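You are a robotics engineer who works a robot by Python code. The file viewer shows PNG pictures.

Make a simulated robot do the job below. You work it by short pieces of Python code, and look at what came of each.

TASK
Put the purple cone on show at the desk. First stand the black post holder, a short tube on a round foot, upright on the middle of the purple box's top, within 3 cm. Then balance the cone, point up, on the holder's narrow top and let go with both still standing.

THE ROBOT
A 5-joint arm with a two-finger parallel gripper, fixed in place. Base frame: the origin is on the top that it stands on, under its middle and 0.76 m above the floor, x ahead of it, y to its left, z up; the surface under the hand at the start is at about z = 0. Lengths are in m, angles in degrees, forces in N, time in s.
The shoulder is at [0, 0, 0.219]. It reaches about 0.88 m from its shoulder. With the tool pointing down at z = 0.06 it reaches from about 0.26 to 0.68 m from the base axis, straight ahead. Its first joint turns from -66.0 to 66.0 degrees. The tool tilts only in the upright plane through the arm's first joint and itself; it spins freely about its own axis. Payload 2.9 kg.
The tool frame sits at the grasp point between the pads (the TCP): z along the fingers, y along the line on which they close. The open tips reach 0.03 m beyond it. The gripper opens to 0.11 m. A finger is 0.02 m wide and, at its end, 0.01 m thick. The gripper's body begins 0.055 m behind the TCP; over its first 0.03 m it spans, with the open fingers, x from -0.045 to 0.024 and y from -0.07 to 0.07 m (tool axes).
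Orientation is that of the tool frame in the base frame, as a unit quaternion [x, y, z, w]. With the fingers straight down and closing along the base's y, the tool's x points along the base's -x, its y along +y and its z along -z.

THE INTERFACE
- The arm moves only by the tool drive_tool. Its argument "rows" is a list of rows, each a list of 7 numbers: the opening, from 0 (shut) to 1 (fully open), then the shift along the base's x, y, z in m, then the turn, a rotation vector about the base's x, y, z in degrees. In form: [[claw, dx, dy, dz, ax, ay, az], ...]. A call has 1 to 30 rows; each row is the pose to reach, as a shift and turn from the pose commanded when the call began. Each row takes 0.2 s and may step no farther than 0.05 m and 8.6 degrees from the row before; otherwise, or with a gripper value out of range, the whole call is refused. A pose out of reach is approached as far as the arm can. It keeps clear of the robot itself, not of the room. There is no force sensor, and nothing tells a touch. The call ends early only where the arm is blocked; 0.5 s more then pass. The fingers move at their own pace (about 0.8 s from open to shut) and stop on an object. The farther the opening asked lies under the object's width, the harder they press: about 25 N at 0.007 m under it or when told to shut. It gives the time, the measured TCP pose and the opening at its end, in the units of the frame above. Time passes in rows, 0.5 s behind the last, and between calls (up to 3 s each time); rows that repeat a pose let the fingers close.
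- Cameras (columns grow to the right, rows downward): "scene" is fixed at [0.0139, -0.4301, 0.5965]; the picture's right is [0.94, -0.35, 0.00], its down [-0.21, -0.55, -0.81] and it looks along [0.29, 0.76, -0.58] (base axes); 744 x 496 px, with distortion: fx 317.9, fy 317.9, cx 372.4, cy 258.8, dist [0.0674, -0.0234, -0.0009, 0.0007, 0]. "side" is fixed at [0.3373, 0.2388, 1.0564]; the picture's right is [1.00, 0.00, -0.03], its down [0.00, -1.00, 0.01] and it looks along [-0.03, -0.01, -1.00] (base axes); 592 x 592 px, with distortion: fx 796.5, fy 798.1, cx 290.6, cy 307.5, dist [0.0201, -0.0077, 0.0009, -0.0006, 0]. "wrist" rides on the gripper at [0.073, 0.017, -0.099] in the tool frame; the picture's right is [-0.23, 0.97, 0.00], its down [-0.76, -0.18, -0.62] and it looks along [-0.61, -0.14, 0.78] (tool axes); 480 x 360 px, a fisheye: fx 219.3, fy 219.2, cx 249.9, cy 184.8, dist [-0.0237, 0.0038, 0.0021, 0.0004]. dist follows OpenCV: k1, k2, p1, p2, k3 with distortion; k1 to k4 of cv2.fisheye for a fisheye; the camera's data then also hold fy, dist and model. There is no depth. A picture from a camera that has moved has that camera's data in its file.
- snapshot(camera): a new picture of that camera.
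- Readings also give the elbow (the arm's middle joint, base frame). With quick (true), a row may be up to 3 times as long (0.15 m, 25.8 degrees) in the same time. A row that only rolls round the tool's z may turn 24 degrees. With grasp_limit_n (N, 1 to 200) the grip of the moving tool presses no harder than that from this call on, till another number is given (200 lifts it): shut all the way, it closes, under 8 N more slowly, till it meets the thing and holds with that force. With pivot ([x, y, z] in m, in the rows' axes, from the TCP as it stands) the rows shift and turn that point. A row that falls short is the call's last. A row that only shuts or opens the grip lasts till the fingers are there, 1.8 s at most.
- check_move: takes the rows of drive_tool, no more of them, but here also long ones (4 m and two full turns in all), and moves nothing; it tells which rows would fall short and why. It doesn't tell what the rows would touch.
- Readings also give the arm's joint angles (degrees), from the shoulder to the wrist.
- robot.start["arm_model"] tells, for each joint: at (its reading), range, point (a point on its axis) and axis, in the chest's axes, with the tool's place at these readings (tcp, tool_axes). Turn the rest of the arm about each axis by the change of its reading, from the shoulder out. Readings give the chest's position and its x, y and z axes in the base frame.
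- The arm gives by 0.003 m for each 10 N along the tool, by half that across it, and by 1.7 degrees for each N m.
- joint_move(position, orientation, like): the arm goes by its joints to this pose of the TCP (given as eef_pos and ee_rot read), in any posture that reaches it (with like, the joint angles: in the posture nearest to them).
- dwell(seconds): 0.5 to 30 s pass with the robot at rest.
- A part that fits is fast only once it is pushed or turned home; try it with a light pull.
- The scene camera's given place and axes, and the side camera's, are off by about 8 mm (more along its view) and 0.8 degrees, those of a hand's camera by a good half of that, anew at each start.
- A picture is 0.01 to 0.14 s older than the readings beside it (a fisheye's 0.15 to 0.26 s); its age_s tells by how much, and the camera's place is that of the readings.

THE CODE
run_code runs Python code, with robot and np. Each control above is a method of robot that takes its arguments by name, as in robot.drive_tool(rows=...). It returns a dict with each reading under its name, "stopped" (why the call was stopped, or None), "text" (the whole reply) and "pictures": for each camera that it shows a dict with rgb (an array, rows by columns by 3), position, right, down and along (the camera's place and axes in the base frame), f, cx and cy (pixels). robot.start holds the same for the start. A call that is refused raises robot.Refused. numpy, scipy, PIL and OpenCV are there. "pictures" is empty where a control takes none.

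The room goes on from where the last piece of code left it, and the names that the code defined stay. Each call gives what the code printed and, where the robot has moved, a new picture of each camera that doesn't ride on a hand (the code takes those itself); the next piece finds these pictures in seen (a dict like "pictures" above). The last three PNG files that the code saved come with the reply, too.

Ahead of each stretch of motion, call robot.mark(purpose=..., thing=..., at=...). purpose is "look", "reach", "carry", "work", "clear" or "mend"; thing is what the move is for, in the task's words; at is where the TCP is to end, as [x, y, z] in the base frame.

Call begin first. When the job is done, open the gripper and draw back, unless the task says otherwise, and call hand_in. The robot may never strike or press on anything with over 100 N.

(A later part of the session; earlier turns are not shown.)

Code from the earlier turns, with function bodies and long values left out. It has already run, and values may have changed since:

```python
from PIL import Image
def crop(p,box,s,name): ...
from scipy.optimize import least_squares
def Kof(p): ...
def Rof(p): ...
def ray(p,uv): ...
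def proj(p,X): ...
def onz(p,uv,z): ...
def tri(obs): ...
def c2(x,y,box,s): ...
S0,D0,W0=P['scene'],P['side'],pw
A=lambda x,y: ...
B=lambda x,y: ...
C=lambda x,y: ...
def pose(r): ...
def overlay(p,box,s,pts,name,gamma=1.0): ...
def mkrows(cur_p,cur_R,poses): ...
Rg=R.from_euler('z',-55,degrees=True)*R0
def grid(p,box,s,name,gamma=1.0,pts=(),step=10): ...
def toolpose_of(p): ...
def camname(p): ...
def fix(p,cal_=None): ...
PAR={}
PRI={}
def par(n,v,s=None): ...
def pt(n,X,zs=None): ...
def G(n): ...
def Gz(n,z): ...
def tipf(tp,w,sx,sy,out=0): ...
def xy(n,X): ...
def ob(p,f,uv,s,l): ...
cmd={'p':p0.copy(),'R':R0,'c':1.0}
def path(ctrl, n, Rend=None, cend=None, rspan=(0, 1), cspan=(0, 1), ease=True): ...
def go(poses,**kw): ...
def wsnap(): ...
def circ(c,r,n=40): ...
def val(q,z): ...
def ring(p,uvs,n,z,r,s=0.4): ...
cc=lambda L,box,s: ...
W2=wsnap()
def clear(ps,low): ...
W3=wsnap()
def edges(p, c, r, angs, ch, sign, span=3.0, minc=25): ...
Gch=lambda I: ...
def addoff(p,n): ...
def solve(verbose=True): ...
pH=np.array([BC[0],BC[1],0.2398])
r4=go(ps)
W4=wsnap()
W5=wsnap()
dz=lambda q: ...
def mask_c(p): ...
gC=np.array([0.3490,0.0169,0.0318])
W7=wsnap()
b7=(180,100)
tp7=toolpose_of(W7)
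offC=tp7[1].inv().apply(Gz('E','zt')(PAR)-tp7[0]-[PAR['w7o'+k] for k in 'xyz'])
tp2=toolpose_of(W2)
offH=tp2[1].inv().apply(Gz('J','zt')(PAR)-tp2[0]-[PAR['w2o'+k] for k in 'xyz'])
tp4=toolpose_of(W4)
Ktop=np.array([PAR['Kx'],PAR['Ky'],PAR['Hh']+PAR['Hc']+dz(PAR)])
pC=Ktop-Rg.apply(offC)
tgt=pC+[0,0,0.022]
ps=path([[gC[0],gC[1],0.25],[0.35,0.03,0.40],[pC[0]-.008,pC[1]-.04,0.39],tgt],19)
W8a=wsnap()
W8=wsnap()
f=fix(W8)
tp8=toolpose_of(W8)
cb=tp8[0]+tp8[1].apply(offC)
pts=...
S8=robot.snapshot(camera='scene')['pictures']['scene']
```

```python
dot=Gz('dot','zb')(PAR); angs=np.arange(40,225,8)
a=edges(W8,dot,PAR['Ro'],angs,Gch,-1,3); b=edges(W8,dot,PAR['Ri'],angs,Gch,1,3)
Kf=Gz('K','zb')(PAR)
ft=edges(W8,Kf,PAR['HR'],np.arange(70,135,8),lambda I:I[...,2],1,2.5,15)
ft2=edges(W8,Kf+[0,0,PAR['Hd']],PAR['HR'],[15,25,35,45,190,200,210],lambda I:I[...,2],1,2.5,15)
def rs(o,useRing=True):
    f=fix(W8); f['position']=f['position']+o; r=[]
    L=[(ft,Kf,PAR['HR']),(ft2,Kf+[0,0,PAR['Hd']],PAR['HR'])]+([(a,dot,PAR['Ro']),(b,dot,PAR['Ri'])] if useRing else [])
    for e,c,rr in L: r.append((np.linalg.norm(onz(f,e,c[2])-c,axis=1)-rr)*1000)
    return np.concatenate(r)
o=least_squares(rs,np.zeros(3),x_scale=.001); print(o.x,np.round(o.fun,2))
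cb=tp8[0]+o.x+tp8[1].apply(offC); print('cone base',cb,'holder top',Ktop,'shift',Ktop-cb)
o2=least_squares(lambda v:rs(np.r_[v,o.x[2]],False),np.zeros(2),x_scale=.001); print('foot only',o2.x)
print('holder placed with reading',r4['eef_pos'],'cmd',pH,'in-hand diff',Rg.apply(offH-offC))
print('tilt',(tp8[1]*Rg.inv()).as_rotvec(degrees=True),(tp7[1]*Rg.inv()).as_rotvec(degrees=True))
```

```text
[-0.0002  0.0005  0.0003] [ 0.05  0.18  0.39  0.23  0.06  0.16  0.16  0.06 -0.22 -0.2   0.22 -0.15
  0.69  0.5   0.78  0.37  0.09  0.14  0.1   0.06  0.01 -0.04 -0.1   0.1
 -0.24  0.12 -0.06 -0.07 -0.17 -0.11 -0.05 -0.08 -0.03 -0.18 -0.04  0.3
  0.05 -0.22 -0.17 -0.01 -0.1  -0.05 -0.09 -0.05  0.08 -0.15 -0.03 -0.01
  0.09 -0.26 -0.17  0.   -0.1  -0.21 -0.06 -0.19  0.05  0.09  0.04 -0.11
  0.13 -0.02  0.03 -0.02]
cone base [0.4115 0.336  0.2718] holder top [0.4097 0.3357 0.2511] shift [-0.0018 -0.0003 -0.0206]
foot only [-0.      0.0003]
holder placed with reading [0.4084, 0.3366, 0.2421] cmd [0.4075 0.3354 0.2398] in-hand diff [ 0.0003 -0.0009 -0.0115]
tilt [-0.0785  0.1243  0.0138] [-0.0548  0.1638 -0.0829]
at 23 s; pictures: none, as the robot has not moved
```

```python
pC=np.array([0.4078,0.3351,0.2835])
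robot.mark(purpose='carry',thing='purple cone',at=[float(v) for v in pC])
ps=[(0.,np.array([pC[0],pC[1],z]),Rg) for z in(0.299,0.2925,0.288,0.2858,0.2844,pC[2])]
r9=go(ps)
W9=wsnap(); tp9=toolpose_of(W9); print(tp9[0])
cb=tp9[0]+tp9[1].apply(offC)
pts=np.r_[circ(cb,PAR['CR']),[cb+[0,0,PAR['Ch']-PAR['zt']]],circ(Gz('K','zb')(PAR),PAR['HR']),circ(Gz('dot','zb')(PAR),PAR['Ro'])]
grid(W9,(170,55,330,235),6,'b.png',0.7,proj(fix(W9),pts))
S9=robot.snapshot(camera='scene')['pictures']['scene']
grid(S9,(380,145,440,215),14,'c.png',0.8)
dot=Gz('dot','zb')(PAR); angs=np.arange(45,215,8)
def camoff(W):
    a=edges(W,dot,PAR['Ro'],angs,Gch,-1,3); b=edges(W,dot,PAR['Ri'],angs,Gch,1,3)
    def rs(o):
        f=fix(W); f['position']=f['position']+o
        return np.concatenate([(np.linalg.norm(onz(f,e,dot[2])-dot,axis=1)-rr)*1000 for e,rr in((a,PAR['Ro']),(b,PAR['Ri']))])
    return least_squares(rs,np.zeros(3),x_scale=.001,loss='soft_l1',f_scale=.3).x
o9=camoff(W9); print(o9,'cone base - holder top',cb+o9-Ktop)
```

```text
clock: 24.1
eef_pos: [0.4085, 0.3359, 0.2835]
ee_rot: [0.461, 0.888, -0.001, -0.001]
width: 0.0426
joint angles: [-39.4, 28.6, 0.0, 69.5, 0.0, 82.1, 94.3]
elbow: [0.1447, 0.1211, 0.5033]
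joints allow a turn about the tool's z of: [70.0, -260.0]
chest position: [0.0001, 0.0001, 0.2189]
chest axes: [[1.0, 0.0, 0.0], [0.0, 1.0, 0.0], [0.0, 0.0, 1.0]] | stopped None | cmd [0.4078 0.3351 0.2835]
[0.4088 0.3347 0.284 ]
[ 0.0011  0.0011 -0.0001] cone base - holder top [0.0003 0.0003 0.0007]
at 24 s; pictures: scene, side, b.png, c.png
```

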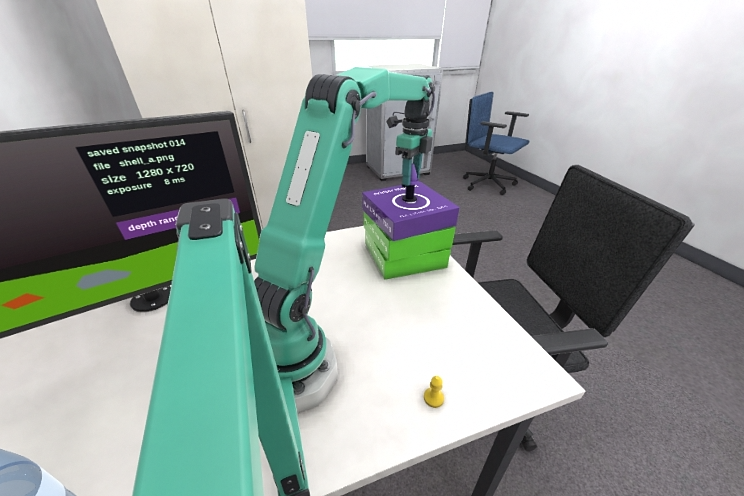

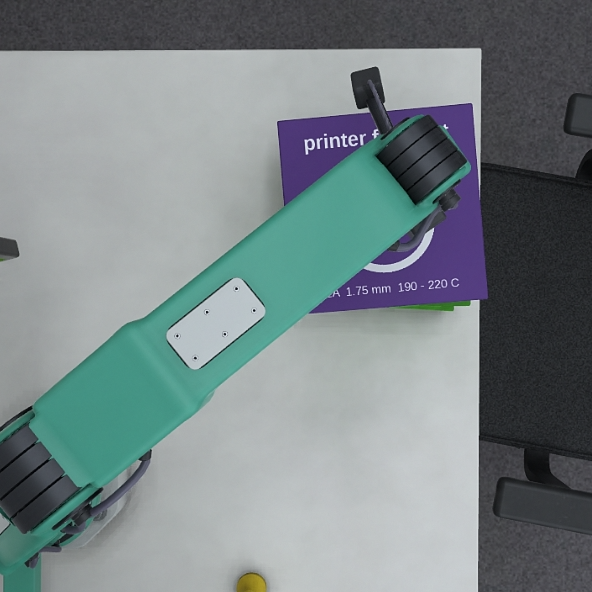

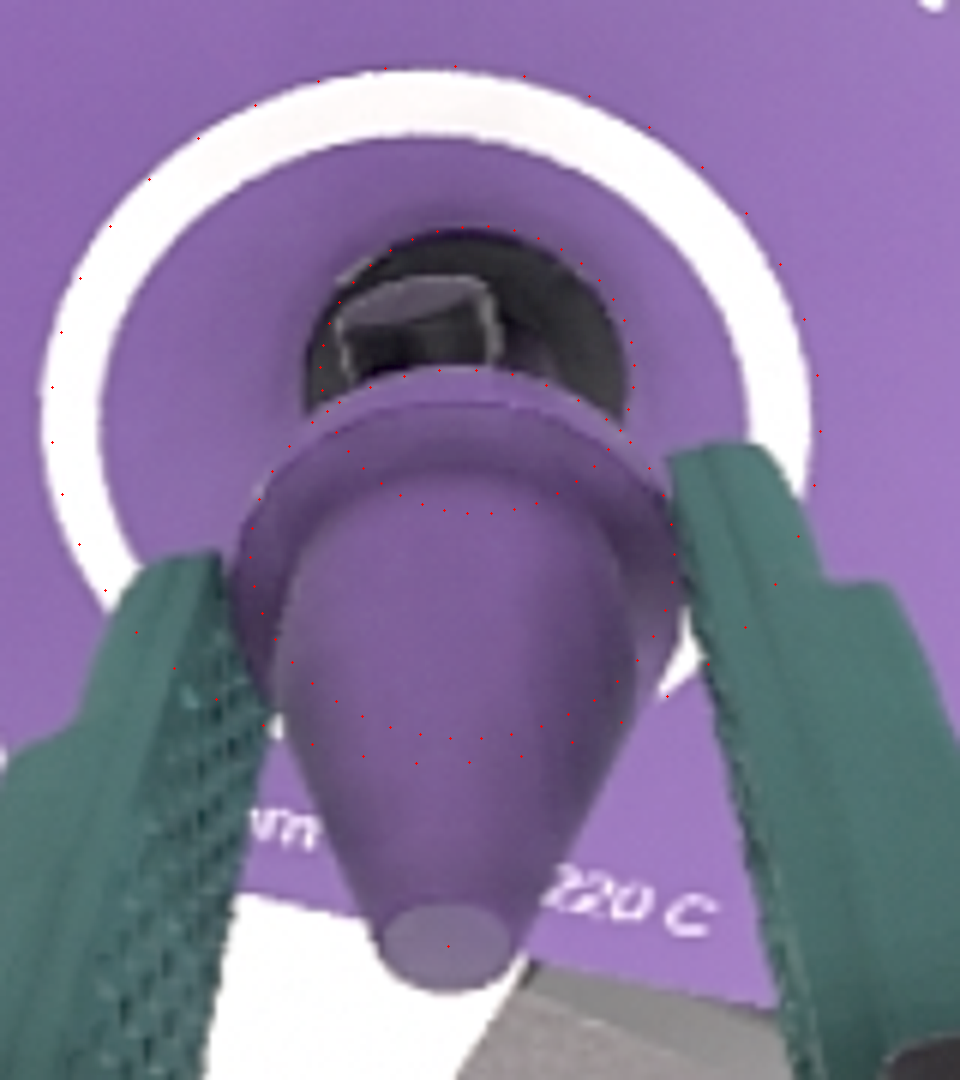

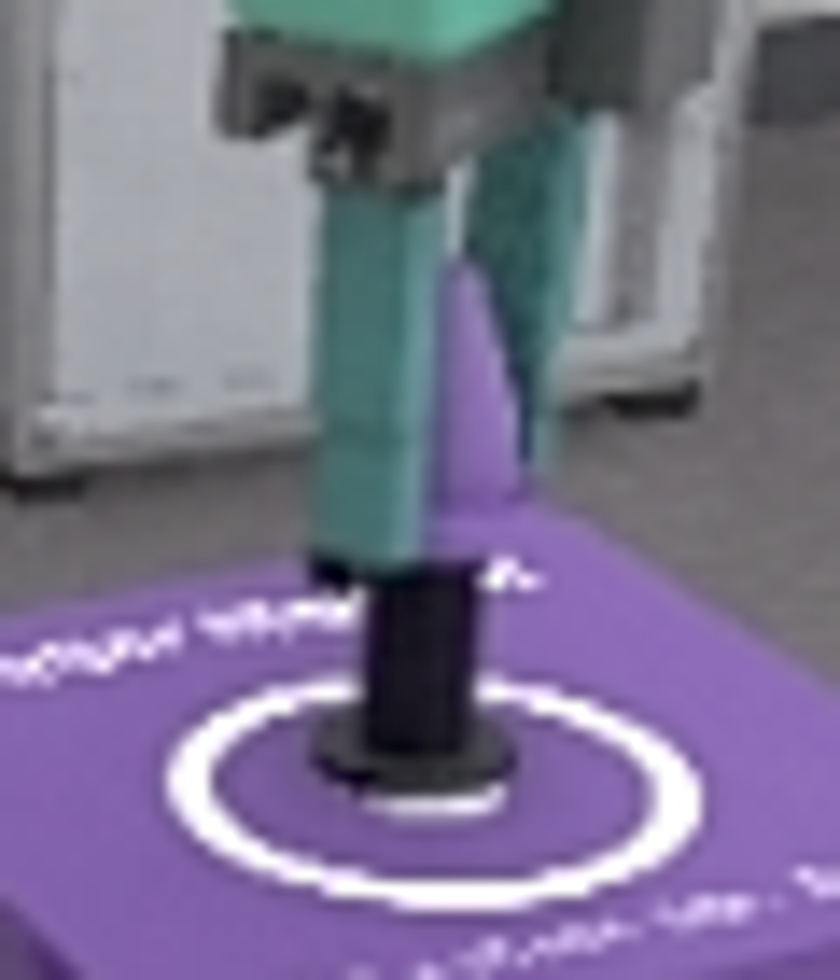

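```python
W9b=wsnap(); tp=toolpose_of(W9b); o=camoff(W9b); print(tp[0],o,'cone base - holder top',tp[0]+o+tp[1].apply(offC)-Ktop)
for W in (W8,W8a,W4,W5,W3): print(toolpose_of(W)[0]+camoff(W))
```

```text
[0.4088 0.3347 0.284 ] [ 0.0011  0.0011 -0.0002] cone base - holder top [0.0003 0.0003 0.0006]
[0.4113 0.3358 0.3042]
[0.4114 0.3358 0.3042]
[0.4097 0.3361 0.2413]
[0.4093 0.3361 0.2957]
[0.407  0.3346 0.2674]
at 24 s; pictures: none, as the robot has not moved
```

```python
end=np.array([0.39,0.16,0.40])
robot.mark(purpose='clear',thing='purple cone',at=[float(v) for v in end])
ps=[(0.7,pC,Rg)]+[(0.7,pC+d,Rg) for d in([0,0,.008],[0,0,.028],[0,0,.056],[0,-.003,.085],[-.002,-.022,.106],[-.006,-.06,.115],[-.011,-.105,.1165],[-.015,-.148,.1165])]+[(0.7,end,Rg)]
r10=go(ps)
```

```text
clock: 26.9
eef_pos: [0.3908, 0.1606, 0.3997]
ee_rot: [0.461, 0.888, -0.001, 0.0]
width: 0.0768
joint angles: [-22.3, 9.6, 0.0, 76.6, 0.0, 93.9, 77.2]
elbow: [0.0776, 0.0322, 0.5485]
joints allow a turn about the tool's z of: [90.0, -250.0]
chest position: [0.0001, 0.0001, 0.2189]
chest axes: [[1.0, 0.0, 0.0], [0.0, 1.0, 0.0], [0.0, 0.0, 1.0]] | stopped None | cmd [0.39 0.16 0.4 ]
at 27 s; pictures: scene, side
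```

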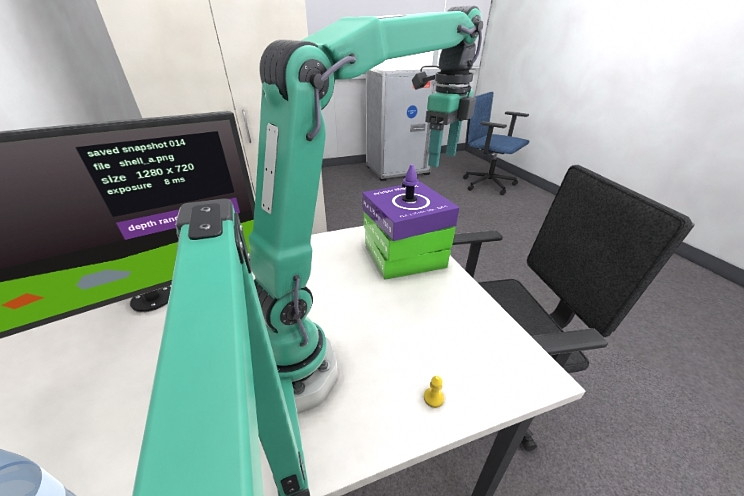

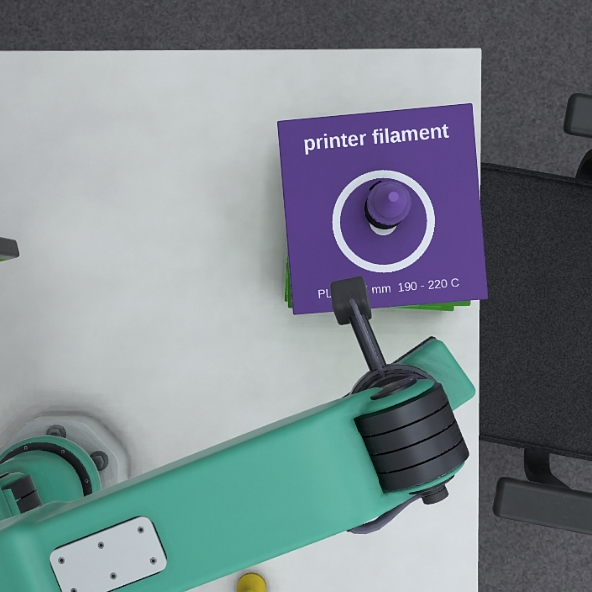

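```python
S=robot.snapshot(camera='scene')['pictures']['scene']; D=robot.snapshot(camera='side')['pictures']['side']
cb=Ktop
pts=np.r_[circ(cb+[0,0,PAR['Cd']],PAR['CR']),[cb+[0,0,PAR['Ch']-PAR['zt']]]]
grid(S,(380,145,440,215),14,'a.png',0.8,proj(fix(S),pts[-1:]))
grid(D,(355,165,425,240),12,'b.png',0.7,proj(fix(D),pts))
print('holder from box middle',np.linalg.norm(Ktop[:2]-np.mean([[PAR[n+'x'],PAR[n+'y']] for n in('NW','NE','SE','SW')],axis=0)))
Image.fromarray(np.abs(D['rgb'].astype(int)-D0['rgb']).astype(np.uint8)).save('c.png')
```

```text
holder from box middle 0.0024842554457482936
at 27 s; pictures: a.png, b.png, c.png
```

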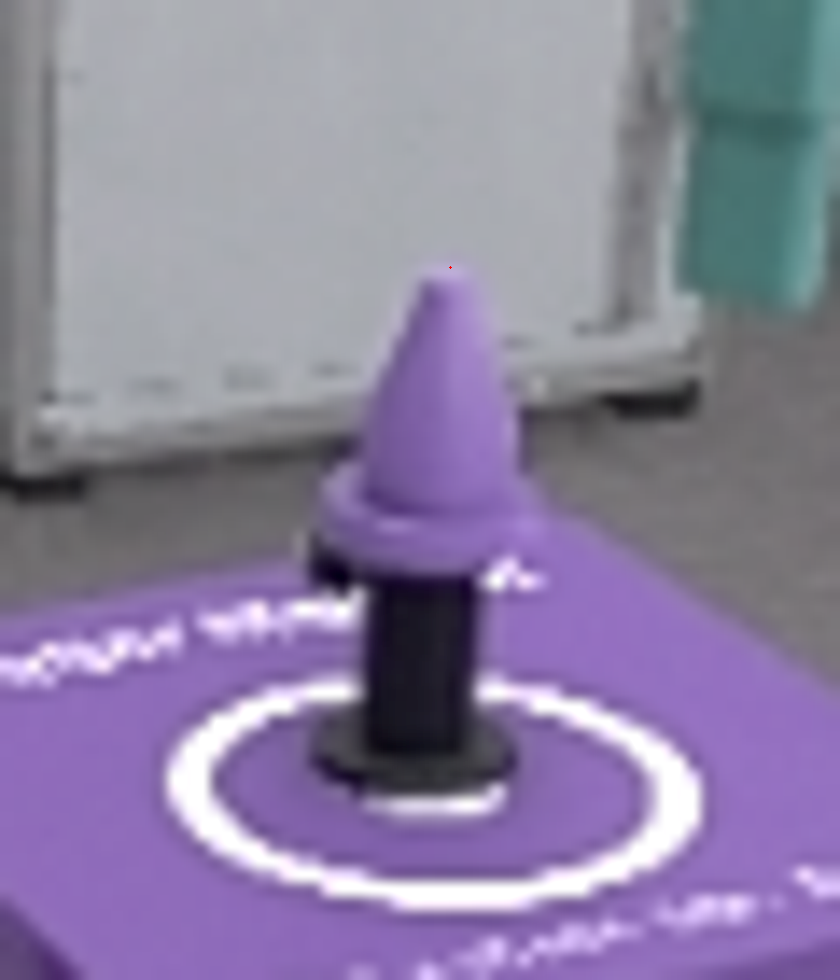

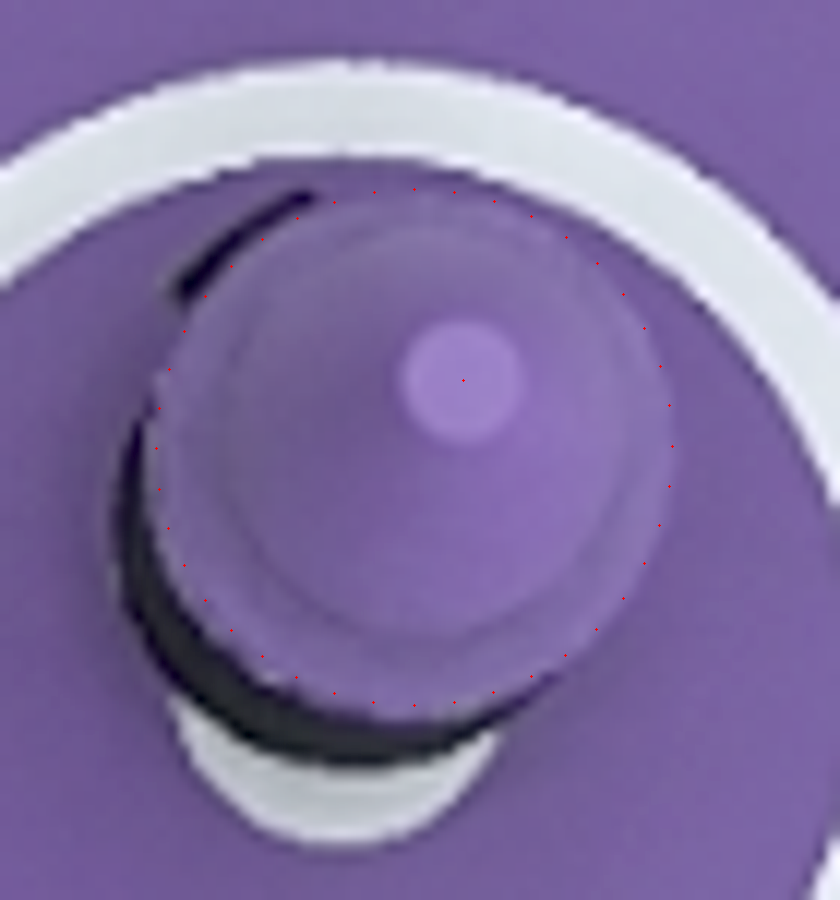

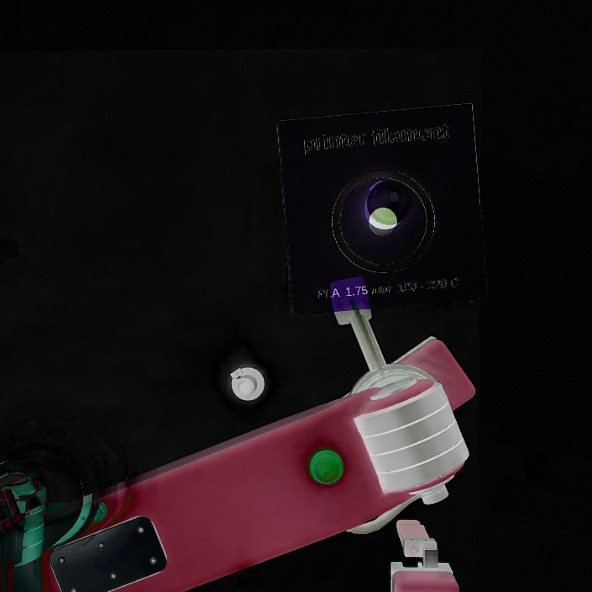

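Request:
hand_in()

```text
Handed in.
```

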